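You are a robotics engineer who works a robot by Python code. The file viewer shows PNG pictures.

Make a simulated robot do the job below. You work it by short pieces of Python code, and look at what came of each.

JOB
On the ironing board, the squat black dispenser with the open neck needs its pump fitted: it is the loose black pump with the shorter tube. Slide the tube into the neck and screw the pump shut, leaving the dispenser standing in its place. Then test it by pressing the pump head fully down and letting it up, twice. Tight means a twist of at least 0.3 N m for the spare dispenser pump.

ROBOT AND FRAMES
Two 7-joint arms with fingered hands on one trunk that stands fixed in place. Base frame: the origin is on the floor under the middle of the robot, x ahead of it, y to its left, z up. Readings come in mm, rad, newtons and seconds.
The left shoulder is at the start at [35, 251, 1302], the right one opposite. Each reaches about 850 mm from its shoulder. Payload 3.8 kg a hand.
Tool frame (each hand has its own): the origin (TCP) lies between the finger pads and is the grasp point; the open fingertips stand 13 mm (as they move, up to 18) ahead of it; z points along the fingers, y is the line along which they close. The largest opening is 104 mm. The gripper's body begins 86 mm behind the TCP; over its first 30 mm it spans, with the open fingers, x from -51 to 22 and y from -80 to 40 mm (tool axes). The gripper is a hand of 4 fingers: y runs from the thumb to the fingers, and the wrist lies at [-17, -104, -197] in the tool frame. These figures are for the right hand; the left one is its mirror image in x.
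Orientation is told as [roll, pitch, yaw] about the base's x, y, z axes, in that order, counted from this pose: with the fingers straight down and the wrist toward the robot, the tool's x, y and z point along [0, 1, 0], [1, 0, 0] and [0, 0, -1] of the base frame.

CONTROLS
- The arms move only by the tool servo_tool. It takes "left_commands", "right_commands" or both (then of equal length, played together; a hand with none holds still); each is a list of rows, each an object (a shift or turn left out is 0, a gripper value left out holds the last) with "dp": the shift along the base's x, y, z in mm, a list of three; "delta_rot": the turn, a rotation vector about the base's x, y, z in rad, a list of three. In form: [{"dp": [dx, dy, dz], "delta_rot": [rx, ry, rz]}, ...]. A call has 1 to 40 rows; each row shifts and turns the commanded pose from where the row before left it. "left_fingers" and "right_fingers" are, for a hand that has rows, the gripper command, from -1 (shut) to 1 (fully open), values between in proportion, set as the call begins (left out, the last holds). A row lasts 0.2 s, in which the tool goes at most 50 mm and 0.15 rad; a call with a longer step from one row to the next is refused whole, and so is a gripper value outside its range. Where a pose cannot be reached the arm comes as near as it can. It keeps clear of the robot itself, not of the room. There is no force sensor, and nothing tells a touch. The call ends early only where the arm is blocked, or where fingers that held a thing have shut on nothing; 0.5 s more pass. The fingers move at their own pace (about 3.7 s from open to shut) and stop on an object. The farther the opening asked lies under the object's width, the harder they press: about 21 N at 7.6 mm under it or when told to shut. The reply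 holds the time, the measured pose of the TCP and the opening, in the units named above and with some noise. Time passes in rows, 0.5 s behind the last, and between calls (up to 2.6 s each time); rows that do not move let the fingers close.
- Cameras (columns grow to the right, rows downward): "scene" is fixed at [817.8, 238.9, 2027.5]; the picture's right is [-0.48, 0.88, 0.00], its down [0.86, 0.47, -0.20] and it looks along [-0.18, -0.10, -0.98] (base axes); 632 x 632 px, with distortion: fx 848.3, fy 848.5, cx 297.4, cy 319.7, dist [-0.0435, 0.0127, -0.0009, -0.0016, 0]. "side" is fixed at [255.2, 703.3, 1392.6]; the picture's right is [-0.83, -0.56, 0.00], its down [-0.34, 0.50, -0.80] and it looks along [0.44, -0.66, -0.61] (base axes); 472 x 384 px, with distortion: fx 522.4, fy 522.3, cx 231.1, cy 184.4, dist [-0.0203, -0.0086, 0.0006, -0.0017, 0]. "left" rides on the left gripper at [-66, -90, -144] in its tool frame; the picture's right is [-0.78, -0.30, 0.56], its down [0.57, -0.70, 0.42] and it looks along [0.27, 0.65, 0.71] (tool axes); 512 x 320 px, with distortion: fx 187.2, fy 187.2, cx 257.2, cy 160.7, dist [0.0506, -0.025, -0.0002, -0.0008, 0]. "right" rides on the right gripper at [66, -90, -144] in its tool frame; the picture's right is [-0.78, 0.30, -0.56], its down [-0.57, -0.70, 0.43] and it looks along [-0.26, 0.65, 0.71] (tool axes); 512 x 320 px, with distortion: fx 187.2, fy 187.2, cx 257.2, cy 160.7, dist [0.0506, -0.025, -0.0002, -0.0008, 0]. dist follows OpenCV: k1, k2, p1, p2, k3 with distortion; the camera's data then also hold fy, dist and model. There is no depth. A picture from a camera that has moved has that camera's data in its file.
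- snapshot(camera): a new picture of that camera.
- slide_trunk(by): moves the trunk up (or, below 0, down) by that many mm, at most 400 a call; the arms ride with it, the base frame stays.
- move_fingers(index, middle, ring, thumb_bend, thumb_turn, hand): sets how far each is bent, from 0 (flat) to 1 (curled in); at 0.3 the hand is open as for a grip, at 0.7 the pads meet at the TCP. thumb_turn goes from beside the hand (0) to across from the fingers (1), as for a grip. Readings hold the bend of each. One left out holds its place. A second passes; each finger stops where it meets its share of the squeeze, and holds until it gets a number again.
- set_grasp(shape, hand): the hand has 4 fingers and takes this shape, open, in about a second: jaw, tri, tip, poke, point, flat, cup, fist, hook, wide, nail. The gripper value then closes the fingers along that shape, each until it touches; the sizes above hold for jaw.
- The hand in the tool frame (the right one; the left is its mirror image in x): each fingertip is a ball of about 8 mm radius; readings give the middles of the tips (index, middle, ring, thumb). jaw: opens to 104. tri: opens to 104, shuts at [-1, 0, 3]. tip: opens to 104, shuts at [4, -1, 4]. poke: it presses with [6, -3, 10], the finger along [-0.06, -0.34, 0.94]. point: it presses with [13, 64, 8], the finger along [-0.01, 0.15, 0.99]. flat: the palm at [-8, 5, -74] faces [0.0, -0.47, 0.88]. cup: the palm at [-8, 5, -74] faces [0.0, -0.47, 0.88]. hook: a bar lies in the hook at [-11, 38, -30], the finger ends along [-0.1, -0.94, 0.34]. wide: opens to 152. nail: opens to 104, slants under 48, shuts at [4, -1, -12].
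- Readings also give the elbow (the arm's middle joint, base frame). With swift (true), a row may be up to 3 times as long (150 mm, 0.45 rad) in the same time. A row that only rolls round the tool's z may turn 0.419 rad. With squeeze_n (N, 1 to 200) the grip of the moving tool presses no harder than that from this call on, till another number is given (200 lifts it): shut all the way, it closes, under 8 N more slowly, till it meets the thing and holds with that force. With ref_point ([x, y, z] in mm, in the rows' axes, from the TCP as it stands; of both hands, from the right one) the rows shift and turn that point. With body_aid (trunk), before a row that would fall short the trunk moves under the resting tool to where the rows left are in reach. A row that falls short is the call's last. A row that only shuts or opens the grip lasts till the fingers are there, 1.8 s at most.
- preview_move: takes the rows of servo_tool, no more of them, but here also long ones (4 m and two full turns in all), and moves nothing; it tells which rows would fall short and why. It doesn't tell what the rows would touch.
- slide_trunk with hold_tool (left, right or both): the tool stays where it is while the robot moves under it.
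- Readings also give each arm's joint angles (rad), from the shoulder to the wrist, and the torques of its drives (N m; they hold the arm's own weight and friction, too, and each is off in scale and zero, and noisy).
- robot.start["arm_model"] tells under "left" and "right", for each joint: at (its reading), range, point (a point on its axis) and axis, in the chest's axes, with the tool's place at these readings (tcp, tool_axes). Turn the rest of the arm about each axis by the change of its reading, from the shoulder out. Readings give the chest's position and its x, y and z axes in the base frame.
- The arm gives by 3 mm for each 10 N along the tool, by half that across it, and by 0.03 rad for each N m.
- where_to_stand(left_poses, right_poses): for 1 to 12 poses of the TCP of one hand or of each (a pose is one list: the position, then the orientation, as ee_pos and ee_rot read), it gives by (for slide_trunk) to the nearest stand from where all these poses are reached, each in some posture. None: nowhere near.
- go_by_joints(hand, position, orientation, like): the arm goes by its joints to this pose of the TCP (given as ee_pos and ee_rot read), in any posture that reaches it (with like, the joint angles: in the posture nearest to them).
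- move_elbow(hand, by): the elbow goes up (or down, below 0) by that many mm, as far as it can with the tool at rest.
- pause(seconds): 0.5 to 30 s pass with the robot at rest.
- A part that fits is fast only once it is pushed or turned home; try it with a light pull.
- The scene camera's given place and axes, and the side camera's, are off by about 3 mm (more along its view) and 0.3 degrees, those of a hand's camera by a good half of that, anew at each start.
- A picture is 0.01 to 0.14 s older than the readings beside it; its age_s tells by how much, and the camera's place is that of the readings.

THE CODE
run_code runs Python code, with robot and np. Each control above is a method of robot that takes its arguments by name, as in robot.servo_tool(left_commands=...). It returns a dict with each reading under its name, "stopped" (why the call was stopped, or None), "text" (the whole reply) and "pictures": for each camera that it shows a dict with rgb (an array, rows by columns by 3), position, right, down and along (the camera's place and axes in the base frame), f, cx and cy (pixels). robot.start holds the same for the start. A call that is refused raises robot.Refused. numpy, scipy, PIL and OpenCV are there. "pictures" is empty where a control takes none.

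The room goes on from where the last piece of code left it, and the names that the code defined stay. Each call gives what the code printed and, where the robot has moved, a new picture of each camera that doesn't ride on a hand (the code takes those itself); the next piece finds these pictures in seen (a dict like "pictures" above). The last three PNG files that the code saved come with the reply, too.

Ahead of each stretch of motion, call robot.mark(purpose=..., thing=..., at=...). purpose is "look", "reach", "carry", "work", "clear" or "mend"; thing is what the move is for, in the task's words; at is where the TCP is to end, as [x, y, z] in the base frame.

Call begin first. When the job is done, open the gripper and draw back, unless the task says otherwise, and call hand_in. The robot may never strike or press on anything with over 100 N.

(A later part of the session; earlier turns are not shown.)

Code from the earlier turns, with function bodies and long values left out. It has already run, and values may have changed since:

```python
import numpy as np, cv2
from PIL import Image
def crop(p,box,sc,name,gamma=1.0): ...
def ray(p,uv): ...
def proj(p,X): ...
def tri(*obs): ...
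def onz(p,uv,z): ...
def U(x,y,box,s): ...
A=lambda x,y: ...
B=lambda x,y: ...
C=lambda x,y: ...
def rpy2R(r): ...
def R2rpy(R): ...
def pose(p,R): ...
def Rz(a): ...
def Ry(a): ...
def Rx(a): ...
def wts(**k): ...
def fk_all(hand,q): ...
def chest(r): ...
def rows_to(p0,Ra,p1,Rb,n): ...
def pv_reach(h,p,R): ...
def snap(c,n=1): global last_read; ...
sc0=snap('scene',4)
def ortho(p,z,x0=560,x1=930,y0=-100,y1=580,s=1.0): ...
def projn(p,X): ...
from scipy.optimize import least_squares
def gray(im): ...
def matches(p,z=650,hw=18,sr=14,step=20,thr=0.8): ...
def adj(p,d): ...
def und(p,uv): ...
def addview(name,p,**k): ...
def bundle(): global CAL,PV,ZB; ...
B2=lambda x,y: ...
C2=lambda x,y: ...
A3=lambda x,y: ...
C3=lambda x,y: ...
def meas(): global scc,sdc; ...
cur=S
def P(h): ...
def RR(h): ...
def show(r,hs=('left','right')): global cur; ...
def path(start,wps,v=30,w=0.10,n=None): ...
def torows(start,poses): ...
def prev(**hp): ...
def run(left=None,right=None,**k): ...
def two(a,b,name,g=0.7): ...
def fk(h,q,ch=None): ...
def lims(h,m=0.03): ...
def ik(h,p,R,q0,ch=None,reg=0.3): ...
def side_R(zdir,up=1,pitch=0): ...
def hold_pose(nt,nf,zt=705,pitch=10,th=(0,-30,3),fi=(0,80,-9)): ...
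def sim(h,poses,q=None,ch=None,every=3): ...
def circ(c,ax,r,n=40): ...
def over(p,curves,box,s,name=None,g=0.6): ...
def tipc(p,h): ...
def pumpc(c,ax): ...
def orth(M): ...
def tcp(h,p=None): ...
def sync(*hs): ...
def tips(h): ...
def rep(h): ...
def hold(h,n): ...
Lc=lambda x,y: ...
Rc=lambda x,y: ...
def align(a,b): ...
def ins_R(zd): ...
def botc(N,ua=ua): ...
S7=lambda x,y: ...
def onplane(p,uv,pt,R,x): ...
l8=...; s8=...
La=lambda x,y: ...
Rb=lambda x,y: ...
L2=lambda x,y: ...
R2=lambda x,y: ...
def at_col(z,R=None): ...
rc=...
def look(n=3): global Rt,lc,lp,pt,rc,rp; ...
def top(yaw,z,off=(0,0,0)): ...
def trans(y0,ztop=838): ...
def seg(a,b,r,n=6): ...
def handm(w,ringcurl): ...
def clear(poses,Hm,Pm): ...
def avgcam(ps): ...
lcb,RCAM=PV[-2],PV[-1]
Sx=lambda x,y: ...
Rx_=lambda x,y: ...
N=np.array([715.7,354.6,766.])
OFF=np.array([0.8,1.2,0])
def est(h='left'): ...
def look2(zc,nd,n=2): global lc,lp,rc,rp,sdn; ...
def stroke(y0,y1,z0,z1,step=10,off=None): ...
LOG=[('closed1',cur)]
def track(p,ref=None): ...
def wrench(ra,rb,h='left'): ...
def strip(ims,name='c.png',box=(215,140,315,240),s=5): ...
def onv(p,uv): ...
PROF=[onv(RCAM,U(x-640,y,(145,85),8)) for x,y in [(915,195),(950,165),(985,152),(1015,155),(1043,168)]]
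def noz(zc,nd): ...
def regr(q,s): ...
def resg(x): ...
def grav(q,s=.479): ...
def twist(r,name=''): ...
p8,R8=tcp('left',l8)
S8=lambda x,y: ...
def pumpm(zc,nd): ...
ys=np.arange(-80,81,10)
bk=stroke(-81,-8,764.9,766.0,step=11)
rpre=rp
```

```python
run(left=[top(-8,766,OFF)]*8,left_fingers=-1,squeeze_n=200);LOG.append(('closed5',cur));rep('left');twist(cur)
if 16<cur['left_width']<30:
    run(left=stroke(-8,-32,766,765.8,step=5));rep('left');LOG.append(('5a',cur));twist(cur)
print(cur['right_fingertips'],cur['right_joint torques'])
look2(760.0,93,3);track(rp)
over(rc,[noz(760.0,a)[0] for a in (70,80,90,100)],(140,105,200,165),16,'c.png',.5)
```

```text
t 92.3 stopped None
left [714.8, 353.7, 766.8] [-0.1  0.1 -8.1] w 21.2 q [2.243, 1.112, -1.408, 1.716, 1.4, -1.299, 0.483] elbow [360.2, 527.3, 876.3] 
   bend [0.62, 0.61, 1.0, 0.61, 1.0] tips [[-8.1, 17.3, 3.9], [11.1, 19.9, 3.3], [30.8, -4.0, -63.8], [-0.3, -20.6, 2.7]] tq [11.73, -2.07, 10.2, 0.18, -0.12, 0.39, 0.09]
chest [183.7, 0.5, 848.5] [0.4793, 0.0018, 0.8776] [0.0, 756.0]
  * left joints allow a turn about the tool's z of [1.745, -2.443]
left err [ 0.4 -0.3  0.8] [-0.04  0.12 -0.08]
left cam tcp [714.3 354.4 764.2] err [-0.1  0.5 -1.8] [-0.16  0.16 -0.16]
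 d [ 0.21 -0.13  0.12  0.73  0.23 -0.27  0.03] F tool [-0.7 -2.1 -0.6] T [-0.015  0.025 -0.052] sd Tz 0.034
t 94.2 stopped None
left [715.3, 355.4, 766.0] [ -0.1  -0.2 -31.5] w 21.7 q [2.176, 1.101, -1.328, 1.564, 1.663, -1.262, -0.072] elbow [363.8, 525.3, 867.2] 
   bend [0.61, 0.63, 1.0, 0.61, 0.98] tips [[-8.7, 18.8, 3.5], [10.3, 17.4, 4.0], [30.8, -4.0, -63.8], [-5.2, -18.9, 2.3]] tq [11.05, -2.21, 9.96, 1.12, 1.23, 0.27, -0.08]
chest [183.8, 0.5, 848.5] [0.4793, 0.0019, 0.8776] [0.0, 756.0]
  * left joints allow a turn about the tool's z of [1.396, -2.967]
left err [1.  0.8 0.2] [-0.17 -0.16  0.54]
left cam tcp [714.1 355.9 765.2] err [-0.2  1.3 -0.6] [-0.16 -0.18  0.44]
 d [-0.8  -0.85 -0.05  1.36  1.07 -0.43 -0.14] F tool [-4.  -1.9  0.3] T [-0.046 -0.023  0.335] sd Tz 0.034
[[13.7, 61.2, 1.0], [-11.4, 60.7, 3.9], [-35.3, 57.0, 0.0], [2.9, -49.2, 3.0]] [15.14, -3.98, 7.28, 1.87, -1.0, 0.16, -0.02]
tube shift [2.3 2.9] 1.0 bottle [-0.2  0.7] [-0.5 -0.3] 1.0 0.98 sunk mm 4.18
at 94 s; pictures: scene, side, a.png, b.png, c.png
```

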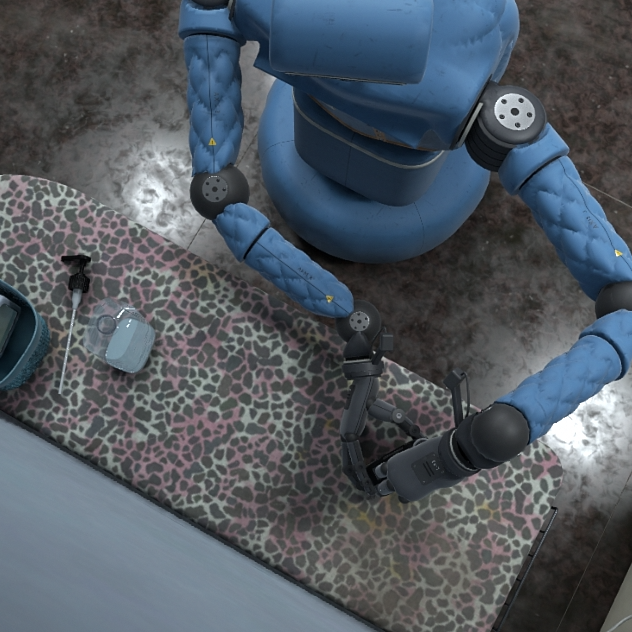

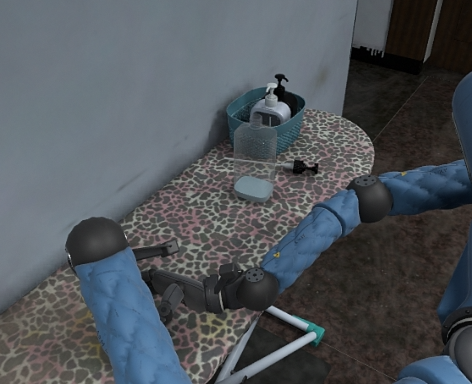

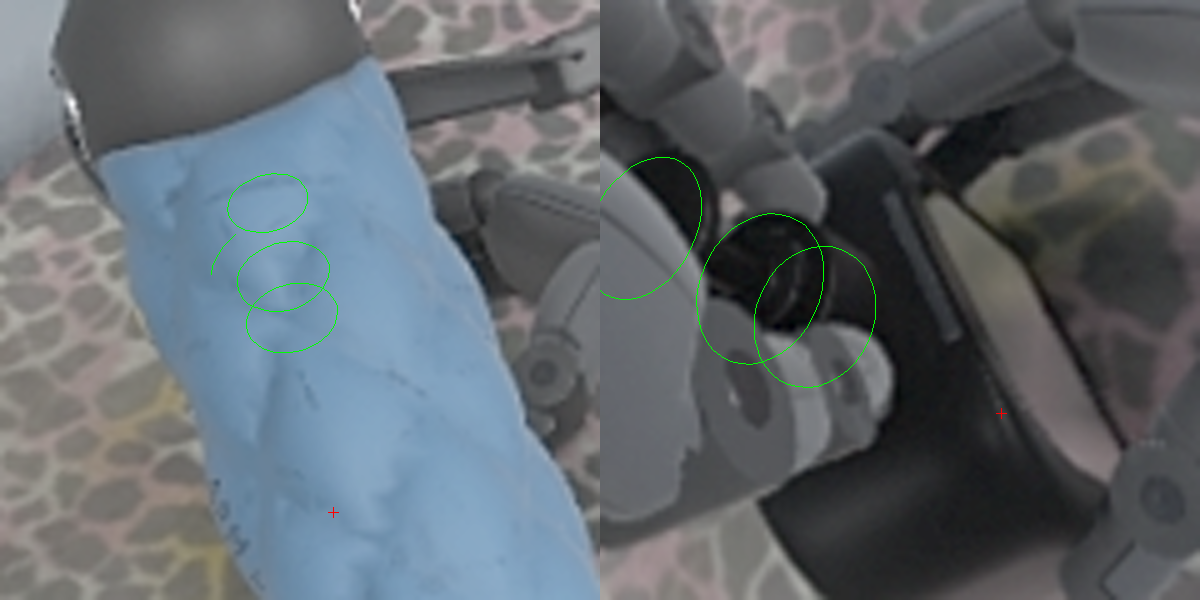

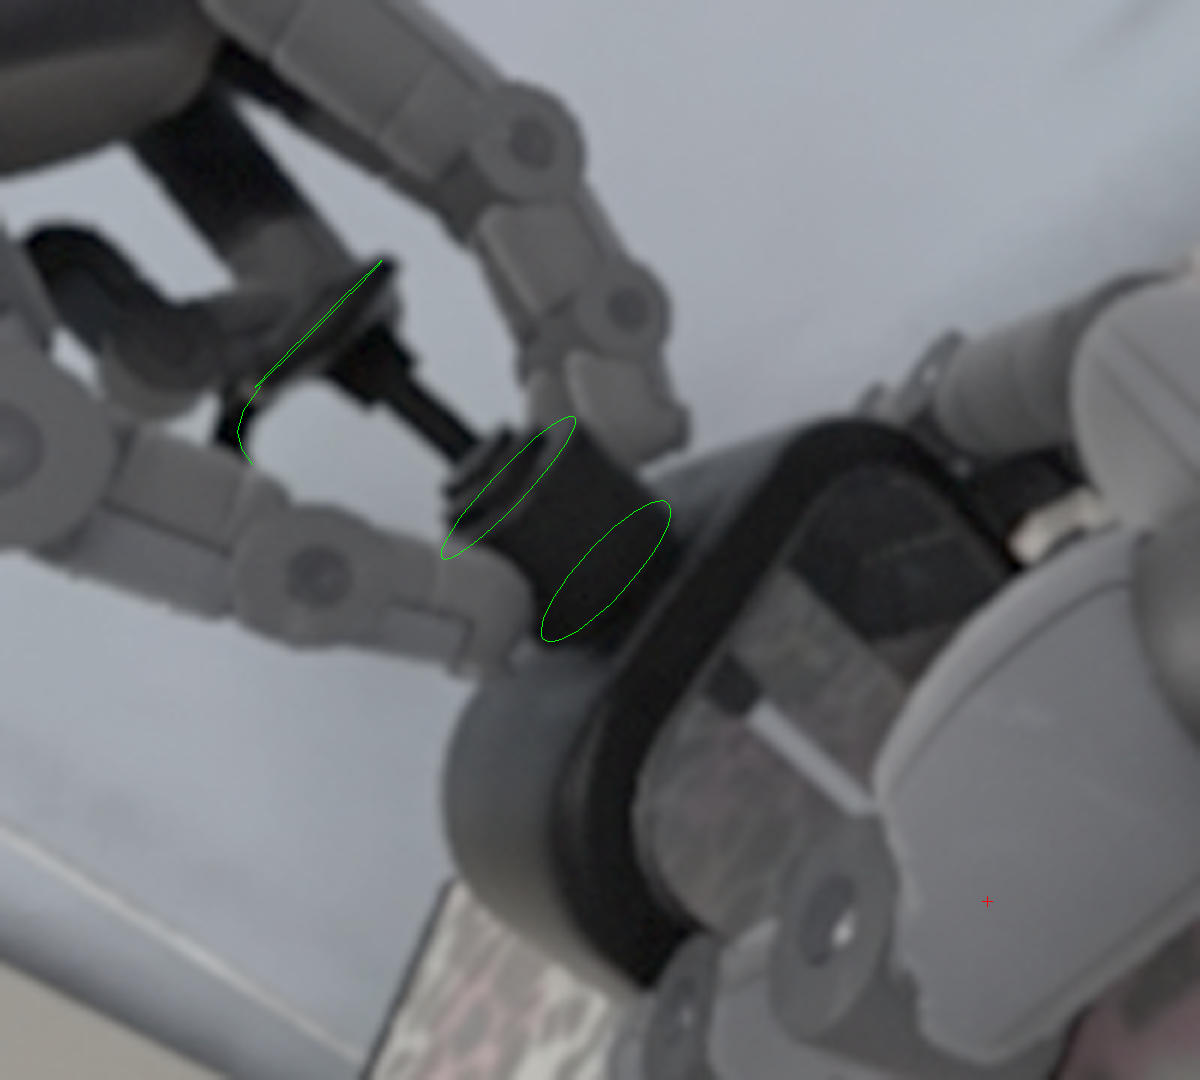

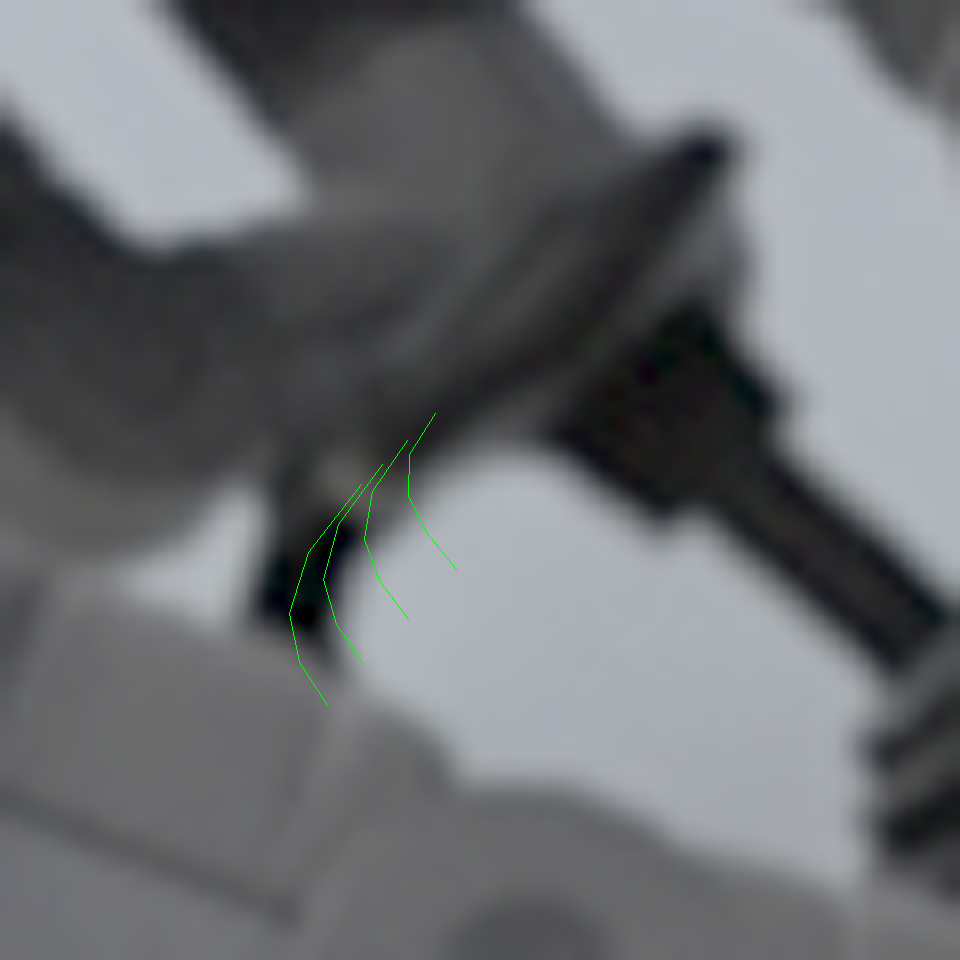

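```python
run(left=stroke(-32,-46,765.8,765.8,step=4));rep('left');LOG.append(('5b',cur));twist(cur)
print(cur['right_fingertips'],cur['right_joint torques'])
look2(760.0,93,3);track(rp)
over(rc,[noz(760.0,a)[0] for a in (70,80,90,100)],(140,105,200,165),16,'c.png',.5)
```

```text
t 95.9 stopped None
left [713.8, 354.0, 767.6] [  0.2  -0.1 -45.2] w 21.1 q [2.171, 1.063, -1.325, 1.445, 1.82, -1.309, -0.387] elbow [376.0, 517.2, 867.4] 
   bend [0.63, 0.61, 1.0, 0.61, 1.0] tips [[-8.6, 17.1, 4.4], [11.3, 19.3, 4.0], [30.8, -4.0, -63.8], [-1.2, -19.2, 2.3]] tq [11.53, -0.88, 9.61, 0.19, 0.19, 0.46, -0.28]
chest [183.2, 0.5, 849.2] [0.4782, 0.0018, 0.8783] [0.0, 756.0]
  * left joints allow a turn about the tool's z of [1.047, -3.142]
left err [-0.5 -0.9  1.8] [ 0.08 -0.16  0.79]
left cam tcp [713.3 354.7 765.3] err [-1.  -0.3 -0.5] [-0.02 -0.22  0.77]
 d [-0.75  0.44 -0.23  0.28 -0.25 -0.16 -0.34] F tool [ 1.1 -0.5  1.2] T [-0.004  0.013  0.341] sd Tz 0.034
[[13.7, 61.2, 1.0], [-11.4, 60.7, 3.9], [-35.3, 57.0, 0.0], [3.8, -48.7, 3.5]] [14.19, -4.61, 6.23, 2.51, -0.84, 0.46, -0.04]
tube shift [1.8 2.5] 0.99 bottle [-0.5  0.2] [-0.8 -0.7] 1.0 0.98 sunk mm 4.05
at 96 s; pictures: scene, side, a.png, b.png, c.png
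```

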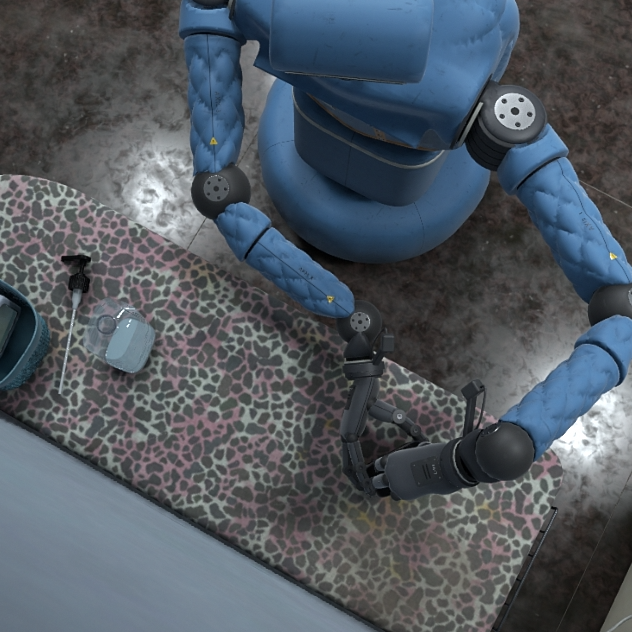

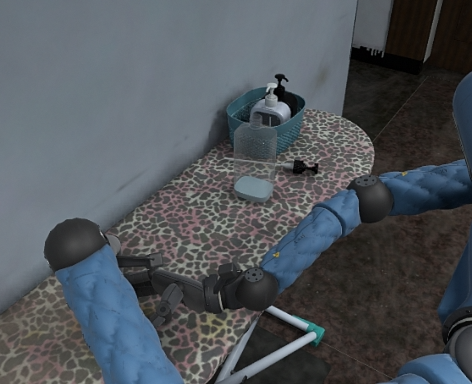

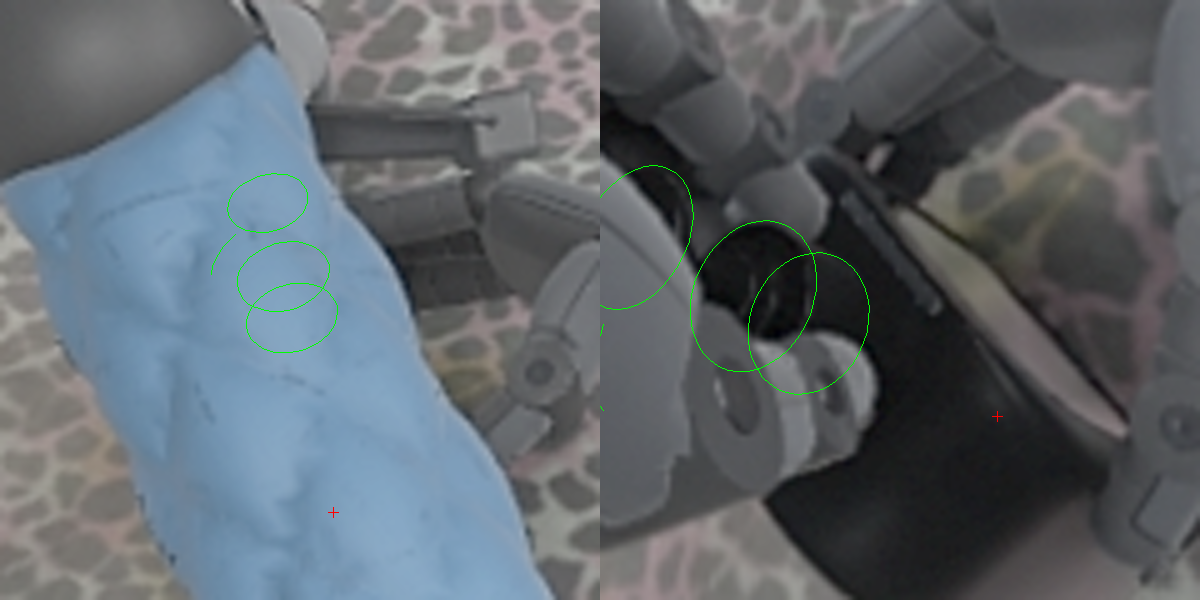

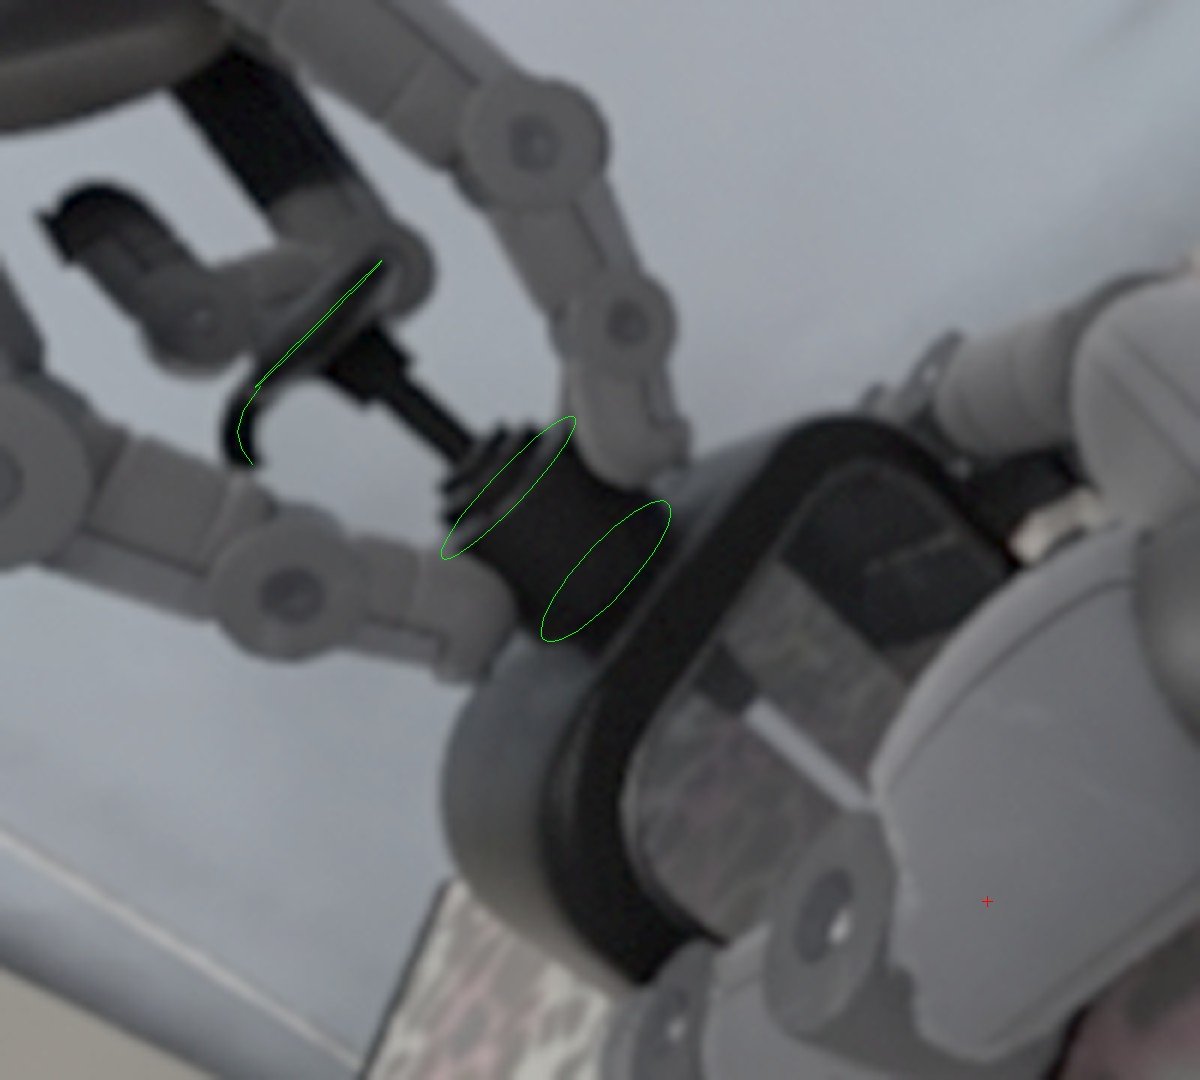

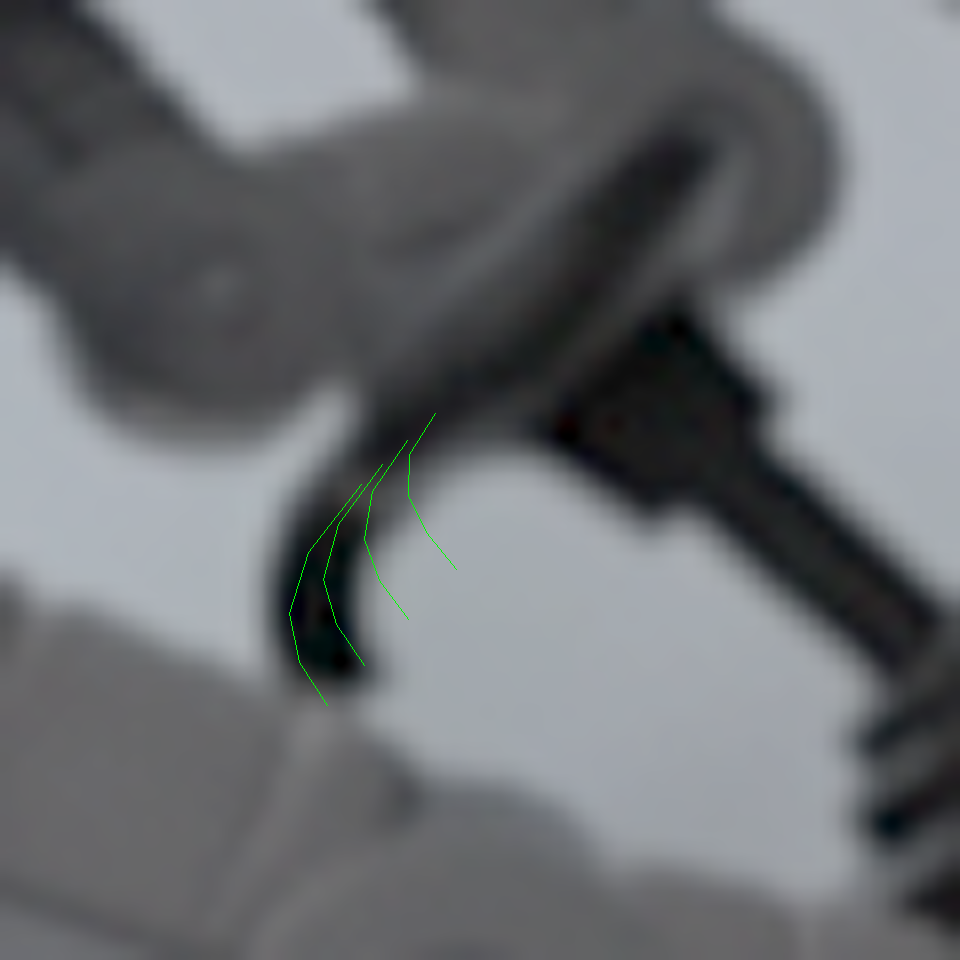

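```python
r5b=rp
run(left=stroke(-46,-58,765.8,765.8,step=4));rep('left');LOG.append(('5c',cur));twist(cur)
print(cur['right_fingertips'],cur['right_joint torques'])
look2(760.0,93,3);track(rp);r5c=rp
def wi(p): q=dict(RCAM);q['rgb']=p['rgb'];return q
Image.fromarray(np.hstack([over(wi(p),[noz(760.0,a)[0] for a in (70,80,90,100)],(148,110,196,158),11,g=.5) for p in (rpre,r5b,r5c)])).save('c.png')
```

```text
t 97.4 stopped None
left [713.9, 357.9, 767.7] [  0.1   0.1 -57.6] w 21.4 q [2.149, 1.004, -1.281, 1.306, 1.922, -1.422, -0.665] elbow [391.8, 508.0, 866.3] 
   bend [0.69, 0.6, 1.0, 0.6, 1.0] tips [[-8.1, 12.1, 1.8], [11.8, 20.8, 4.4], [30.8, -4.0, -63.8], [6.2, -20.3, 2.0]] tq [11.89, -4.34, 8.31, 1.4, 1.85, 0.71, -0.05]
chest [183.1, 0.3, 849.2] [0.4781, 0.0016, 0.8783] [0.0, 756.0]
  * left joints allow a turn about the tool's z of [0.873, -3.316]
left err [-0.5  2.7  1.9] [0.13 0.01 0.36]
left cam tcp [712.8 357.7 766.4] err [-1.5  2.6  0.6] [0.02 0.03 0.09]
 d [-0.96 -3.25 -1.15  1.23  1.19  0.21 -0.11] F tool [-2.8  5.1  2.4] T [-0.084 -0.026  0.33 ] sd Tz 0.033
[[11.9, 59.2, 1.0], [-10.6, 55.6, 4.0], [-34.4, 51.6, 1.2], [3.7, -29.6, 3.2]] [14.08, -9.4, 6.33, 4.42, -0.84, 1.81, -0.19]
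tube shift [5.1 4.2] 0.87 bottle [-4.9  7. ] [-7.  7.] 0.82 0.87 sunk mm 7.21
at 97 s; pictures: scene, side, a.png, b.png, c.png
```

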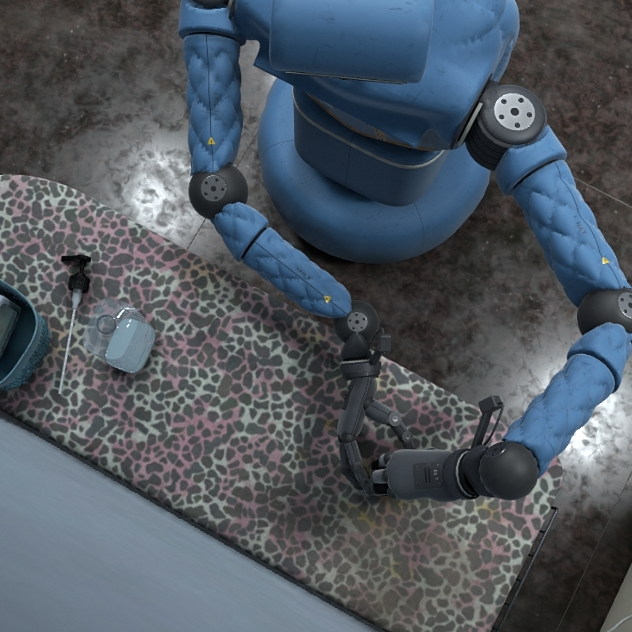

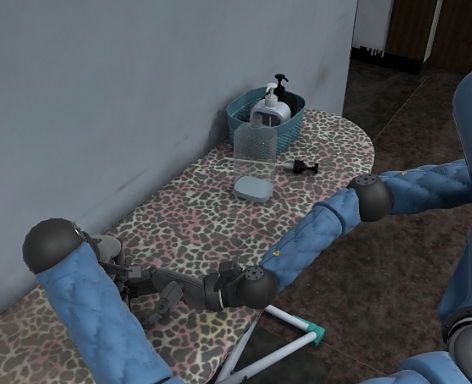

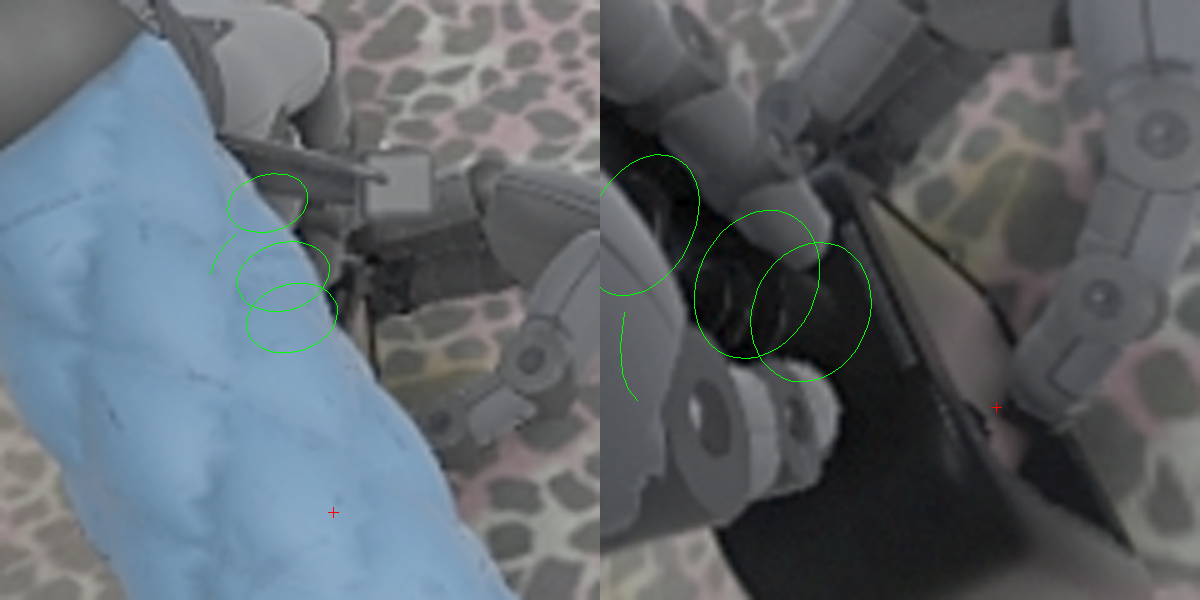

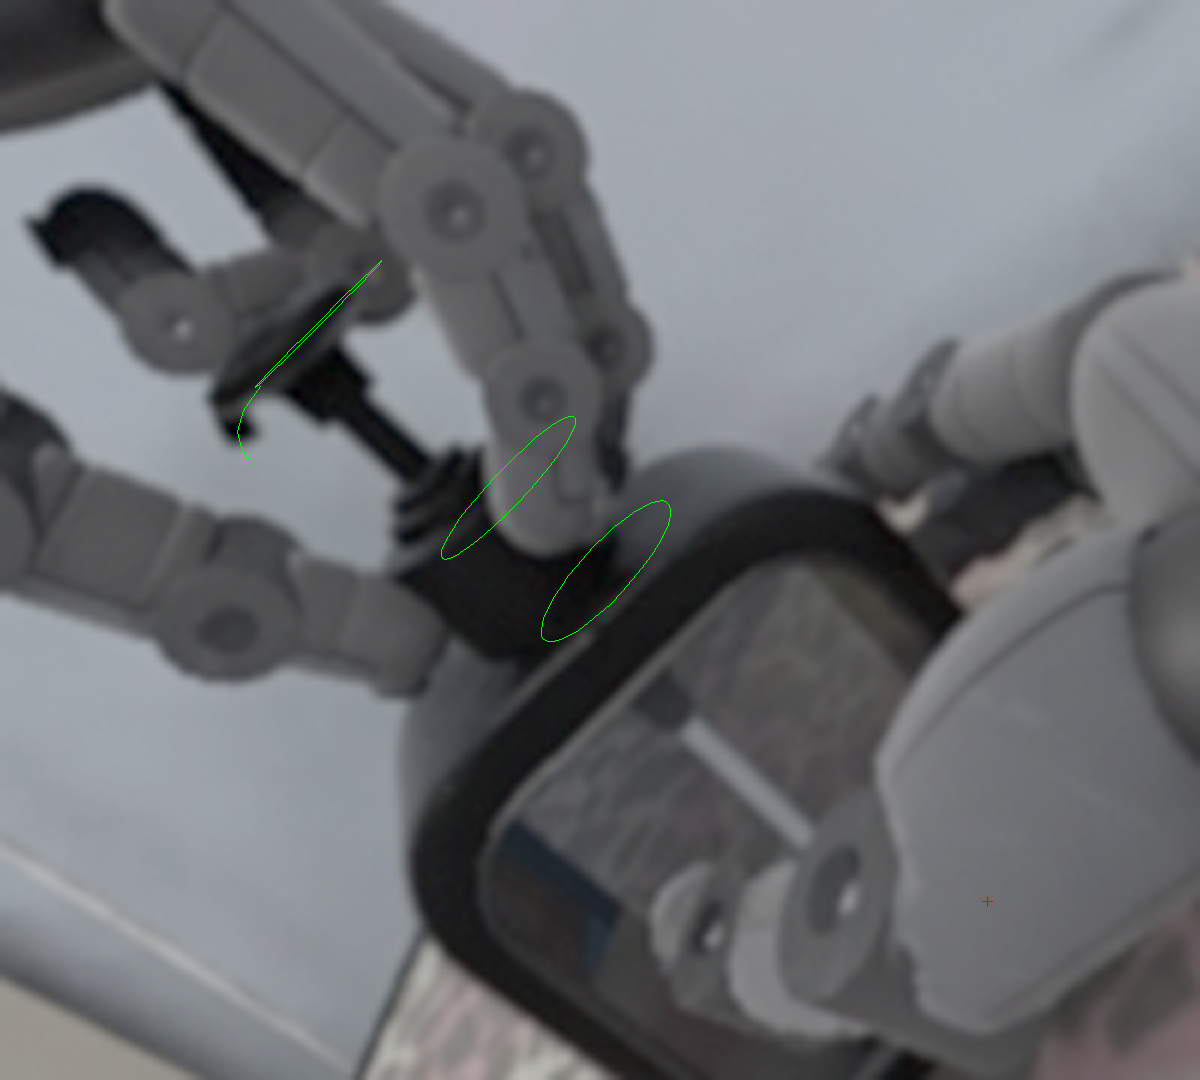

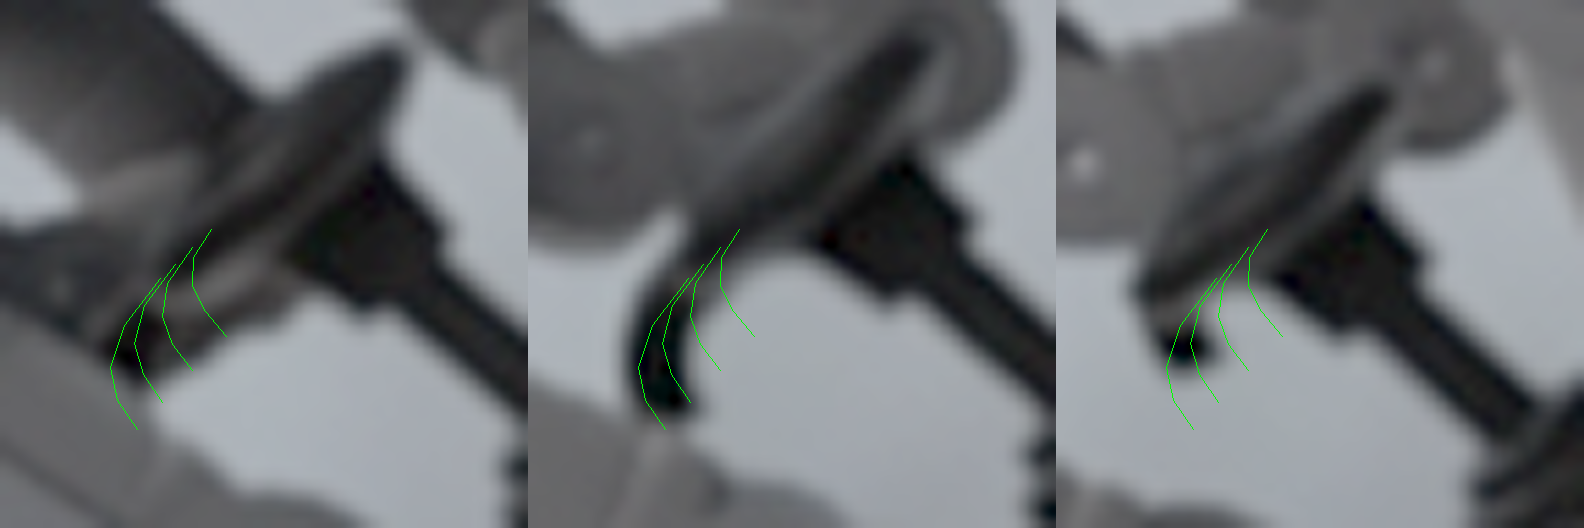

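```python
def localize(name,p):
    m=matches(p,z=ZB);s=adj(sc0,CAL['scene']);Rs=np.array([s['right'],s['down'],s['along']])
    d=und(sc0,m[:,:2])@Rs;X=s['position']+d*((ZB-s['position'][2])/d[:,2])[:,None]
    def f(e):
        rr=(projn(adj(p,CAL[name]+e),X)-m[:,2:]).ravel()/0.3
        return np.r_[rr/(1+rr**2/4)**.25,e/[1,1,1,2,2,2]]
    e=least_squares(f,np.zeros(6)).x;print(name,len(m),e.round(1),'tcp',tcp(name,adj(p,e))[0].round(1))
    return adj(p,CAL[name]+e)
lc=localize('left',lp);rc=localize('right',rp)
def udir(a): return np.array([np.cos(np.radians(a)),np.sin(np.radians(a)),0])
pt,Rt=tcp('left');Ng=pt+Rt@[8.5,0.3,0];Ng[2]=766;print(Ng)
cv_=botc(Ng,udir(-55))+pumpc(np.r_[Ng[:2],760],np.array([0,0,1.]))
over(lc,cv_,(200,100,420,320),5,'a.png',.5);over(rc,cv_,(130,100,350,320),5,'b.png',.5)
scn=adj(snap('scene',2),CAL['scene']);sdn=adj(snap('side',2),CAL['side'])
Image.fromarray(np.hstack([over(scn,cv_,(330,400,450,520),6),over(sdn,cv_,(70,255,190,375),6)])).save('c.png')
```

```text
left 229 [-0.7  0.3  0.7 -1.9 -1.2 -1.6] tcp [714.  358.2 766.2]
right 66 [-0.   1.   0.8  0.1  1.  -0.1] tcp [708.2 346.6 706.4]
[720.19895164 362.0057885  766.        ]
at 97 s; pictures: a.png, b.png, c.png
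```

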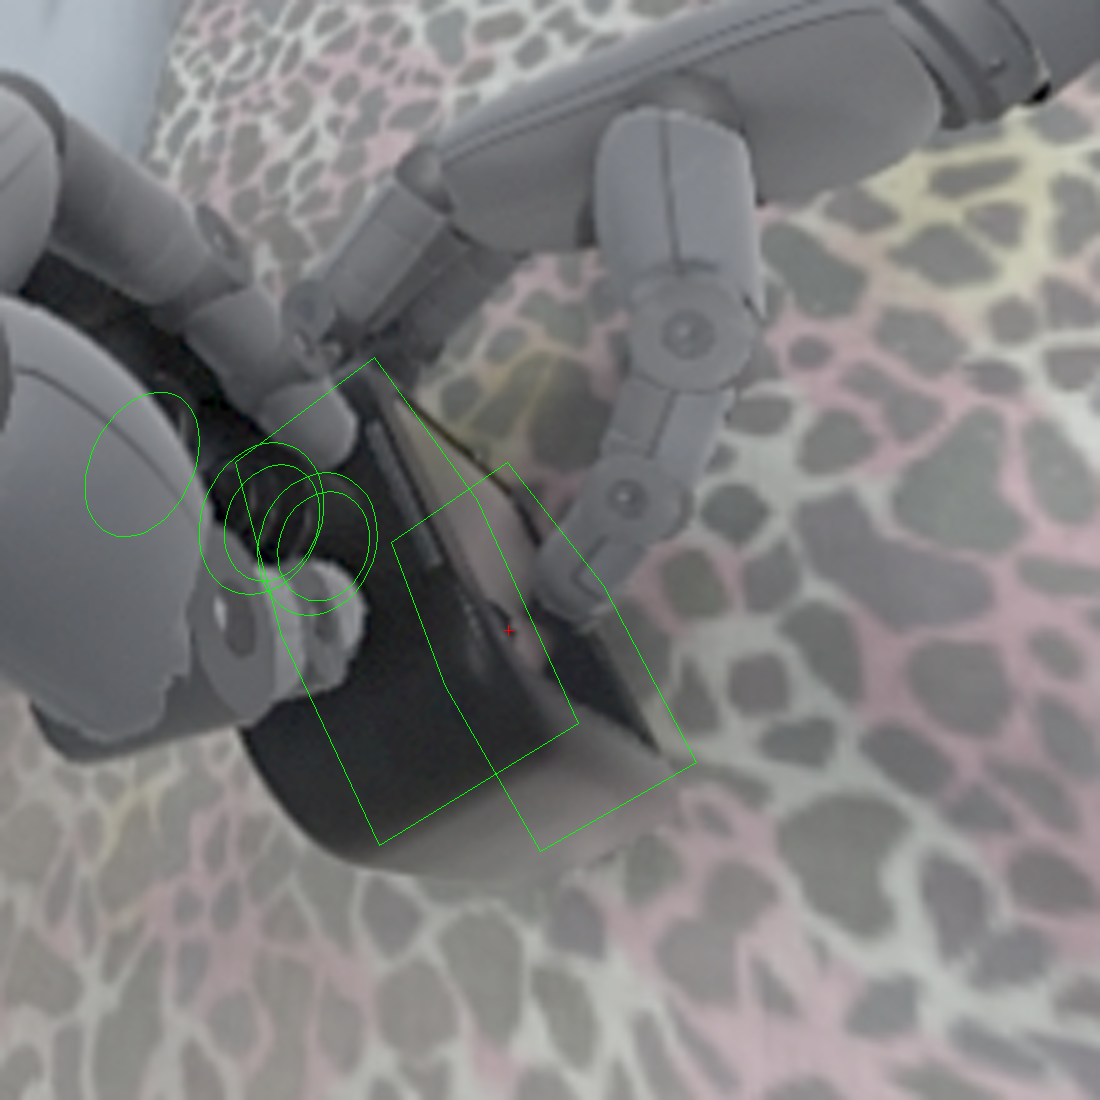

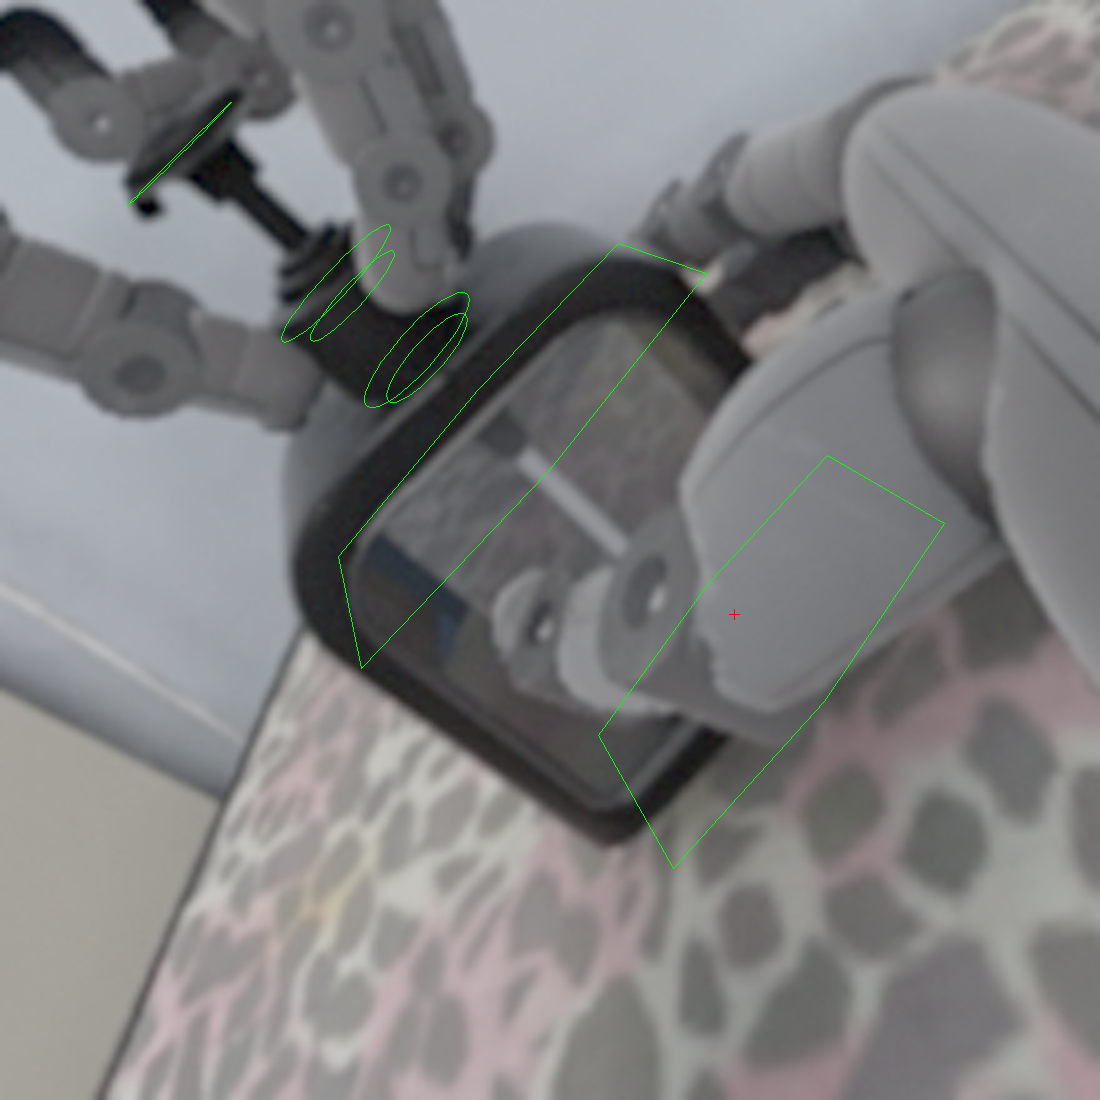

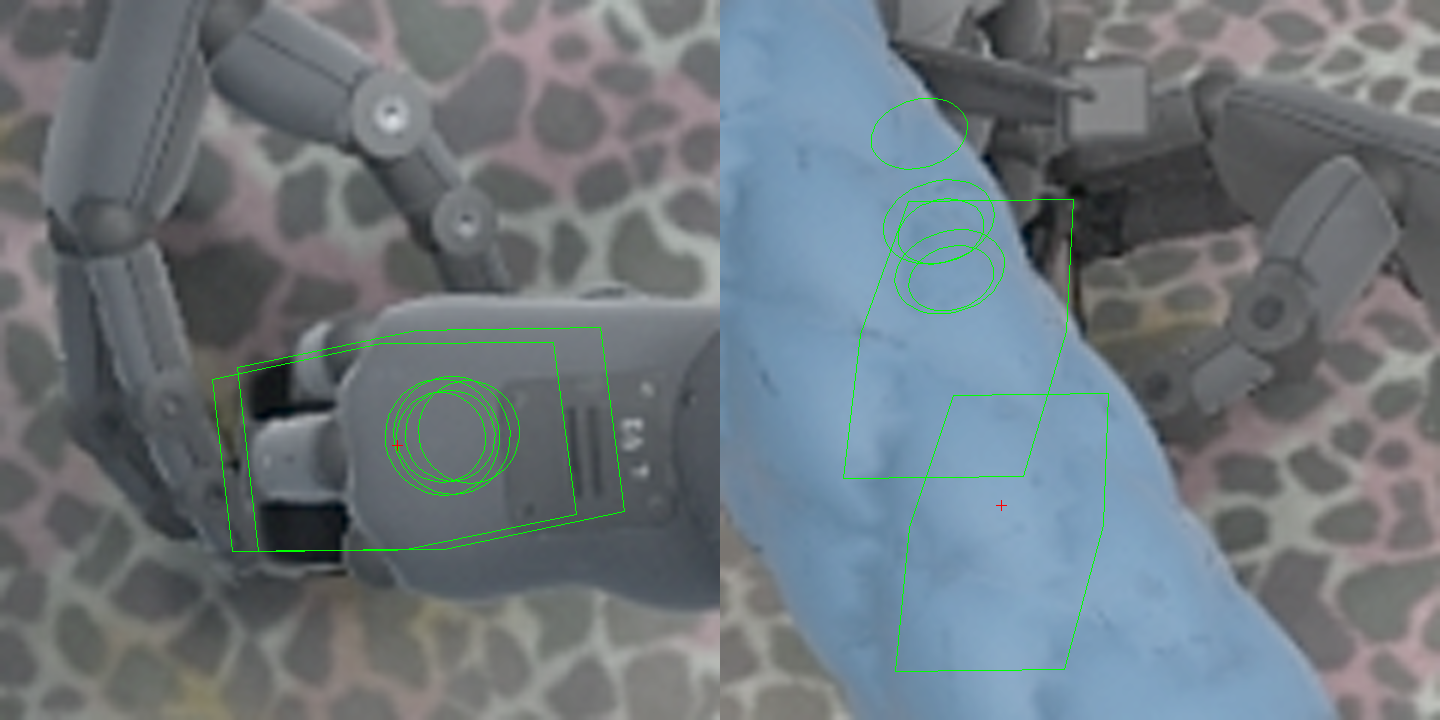

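```python
robot.mark(purpose='mend',thing='squat black dispenser, turned in the hand',at=[711,346,766])
show(robot.move_fingers(index=0.12,middle=0.12,ring=0.12,thumb_bend=0.22,hand='right'));twist(cur);rep('left');LOG.append(('m0',cur))
def look3(Ng,yaw,nd=None):
    global lp,rp,lc,rc,scn,sdn
    lp=snap('left',3);rp=snap('right',3);lc=localize('left',lp);rc=localize('right',rp)
    c=np.r_[Ng[:2],Ng[2]-6]
    cv_=botc(Ng,udir(yaw))[2:]+pumpc(c,np.array([0,0,1.]))
    if nd is not None: cv_.append([c+r*udir(nd)+[0,0,z] for r,z in PROF])
    over(lc,cv_,(200,100,420,320),5,'a.png',.5);over(rc,cv_,(130,100,350,320),5,'b.png',.5)
    scn=adj(snap('scene',2),CAL['scene']);sdn=adj(snap('side',2),CAL['side'])
    Image.fromarray(np.hstack([over(scn,cv_,(330,400,450,520),6),over(sdn,cv_,(70,255,190,375),6)])).save('c.png')
def gripc():
    t=np.array(cur['left_fingertips'])[[0,1,3],:2]
    c=np.linalg.solve(2*(t[1:]-t[0]),(t[1:]**2).sum(1)-(t[0]**2).sum());print('grip centre',c.round(1),np.linalg.norm(t[0]-c).round(1));return np.r_[c,0]
pt,Rt=est();Ng=pt+Rt@gripc();Ng[2]=766;print(Ng)
look3(Ng,-55,66)
```

```text
t 98.8 stopped None
left [713.6, 354.6, 765.9] [ -0.3   0.  -58.3] w 21.3 q [2.147, 1.0, -1.281, 1.306, 1.929, -1.422, -0.67] elbow [390.5, 506.3, 865.4] 
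   bend [0.67, 0.6, 1.0, 0.61, 1.0] tips [[-8.1, 13.7, 3.6], [11.8, 20.8, 4.4], [30.8, -4.0, -63.8], [3.5, -19.3, 2.3]] tq [13.34, -0.89, 9.84, 0.29, 0.67, 0.52, 0.06]
right [705.0, 351.7, 707.1] [ 79.    0.1 -16.8] w 132.3 q [1.798, -0.405, -1.621, 0.995, -0.112, -0.787, 2.998] elbow [470.3, -99.8, 763.9] 
   bend [0.15, 0.12, 0.12, 0.22, 0.98] tips [[15.7, 79.2, -9.7], [-10.8, 88.7, -5.9], [-37.6, 83.4, -11.3], [-2.5, -67.6, -1.1]] tq [14.89, -3.46, 6.78, 2.23, -0.85, 0.04, -0.04]
chest [183.5, 0.5, 849.1] [0.4785, 0.0018, 0.8781] [0.0, 756.0]
 d [ 0.45  0.18  0.38  0.13 -0.    0.02  0.  ] F tool [ 0.  -0.3 -0.9] T [ 0.016  0.007 -0.003] sd Tz 0.033
left cam tcp [713.9 355.3 764.6] err [-0.5  0.1 -1.2] [-0.2   0.21 -0.43]
grip centre [7.7 0.7] 20.5
[720.73570952 358.37011269 766.        ]
left 229 [-0.5 -0.2 -0.2  0.3 -0.2 -1. ] tcp [714.2 355.2 765. ]
right 65 [-0.7  0.8  0.9 -0.5  1.6 -0.7] tcp [705.1 350.6 706.7]
at 99 s; pictures: scene, side, a.png, b.png, c.png
```

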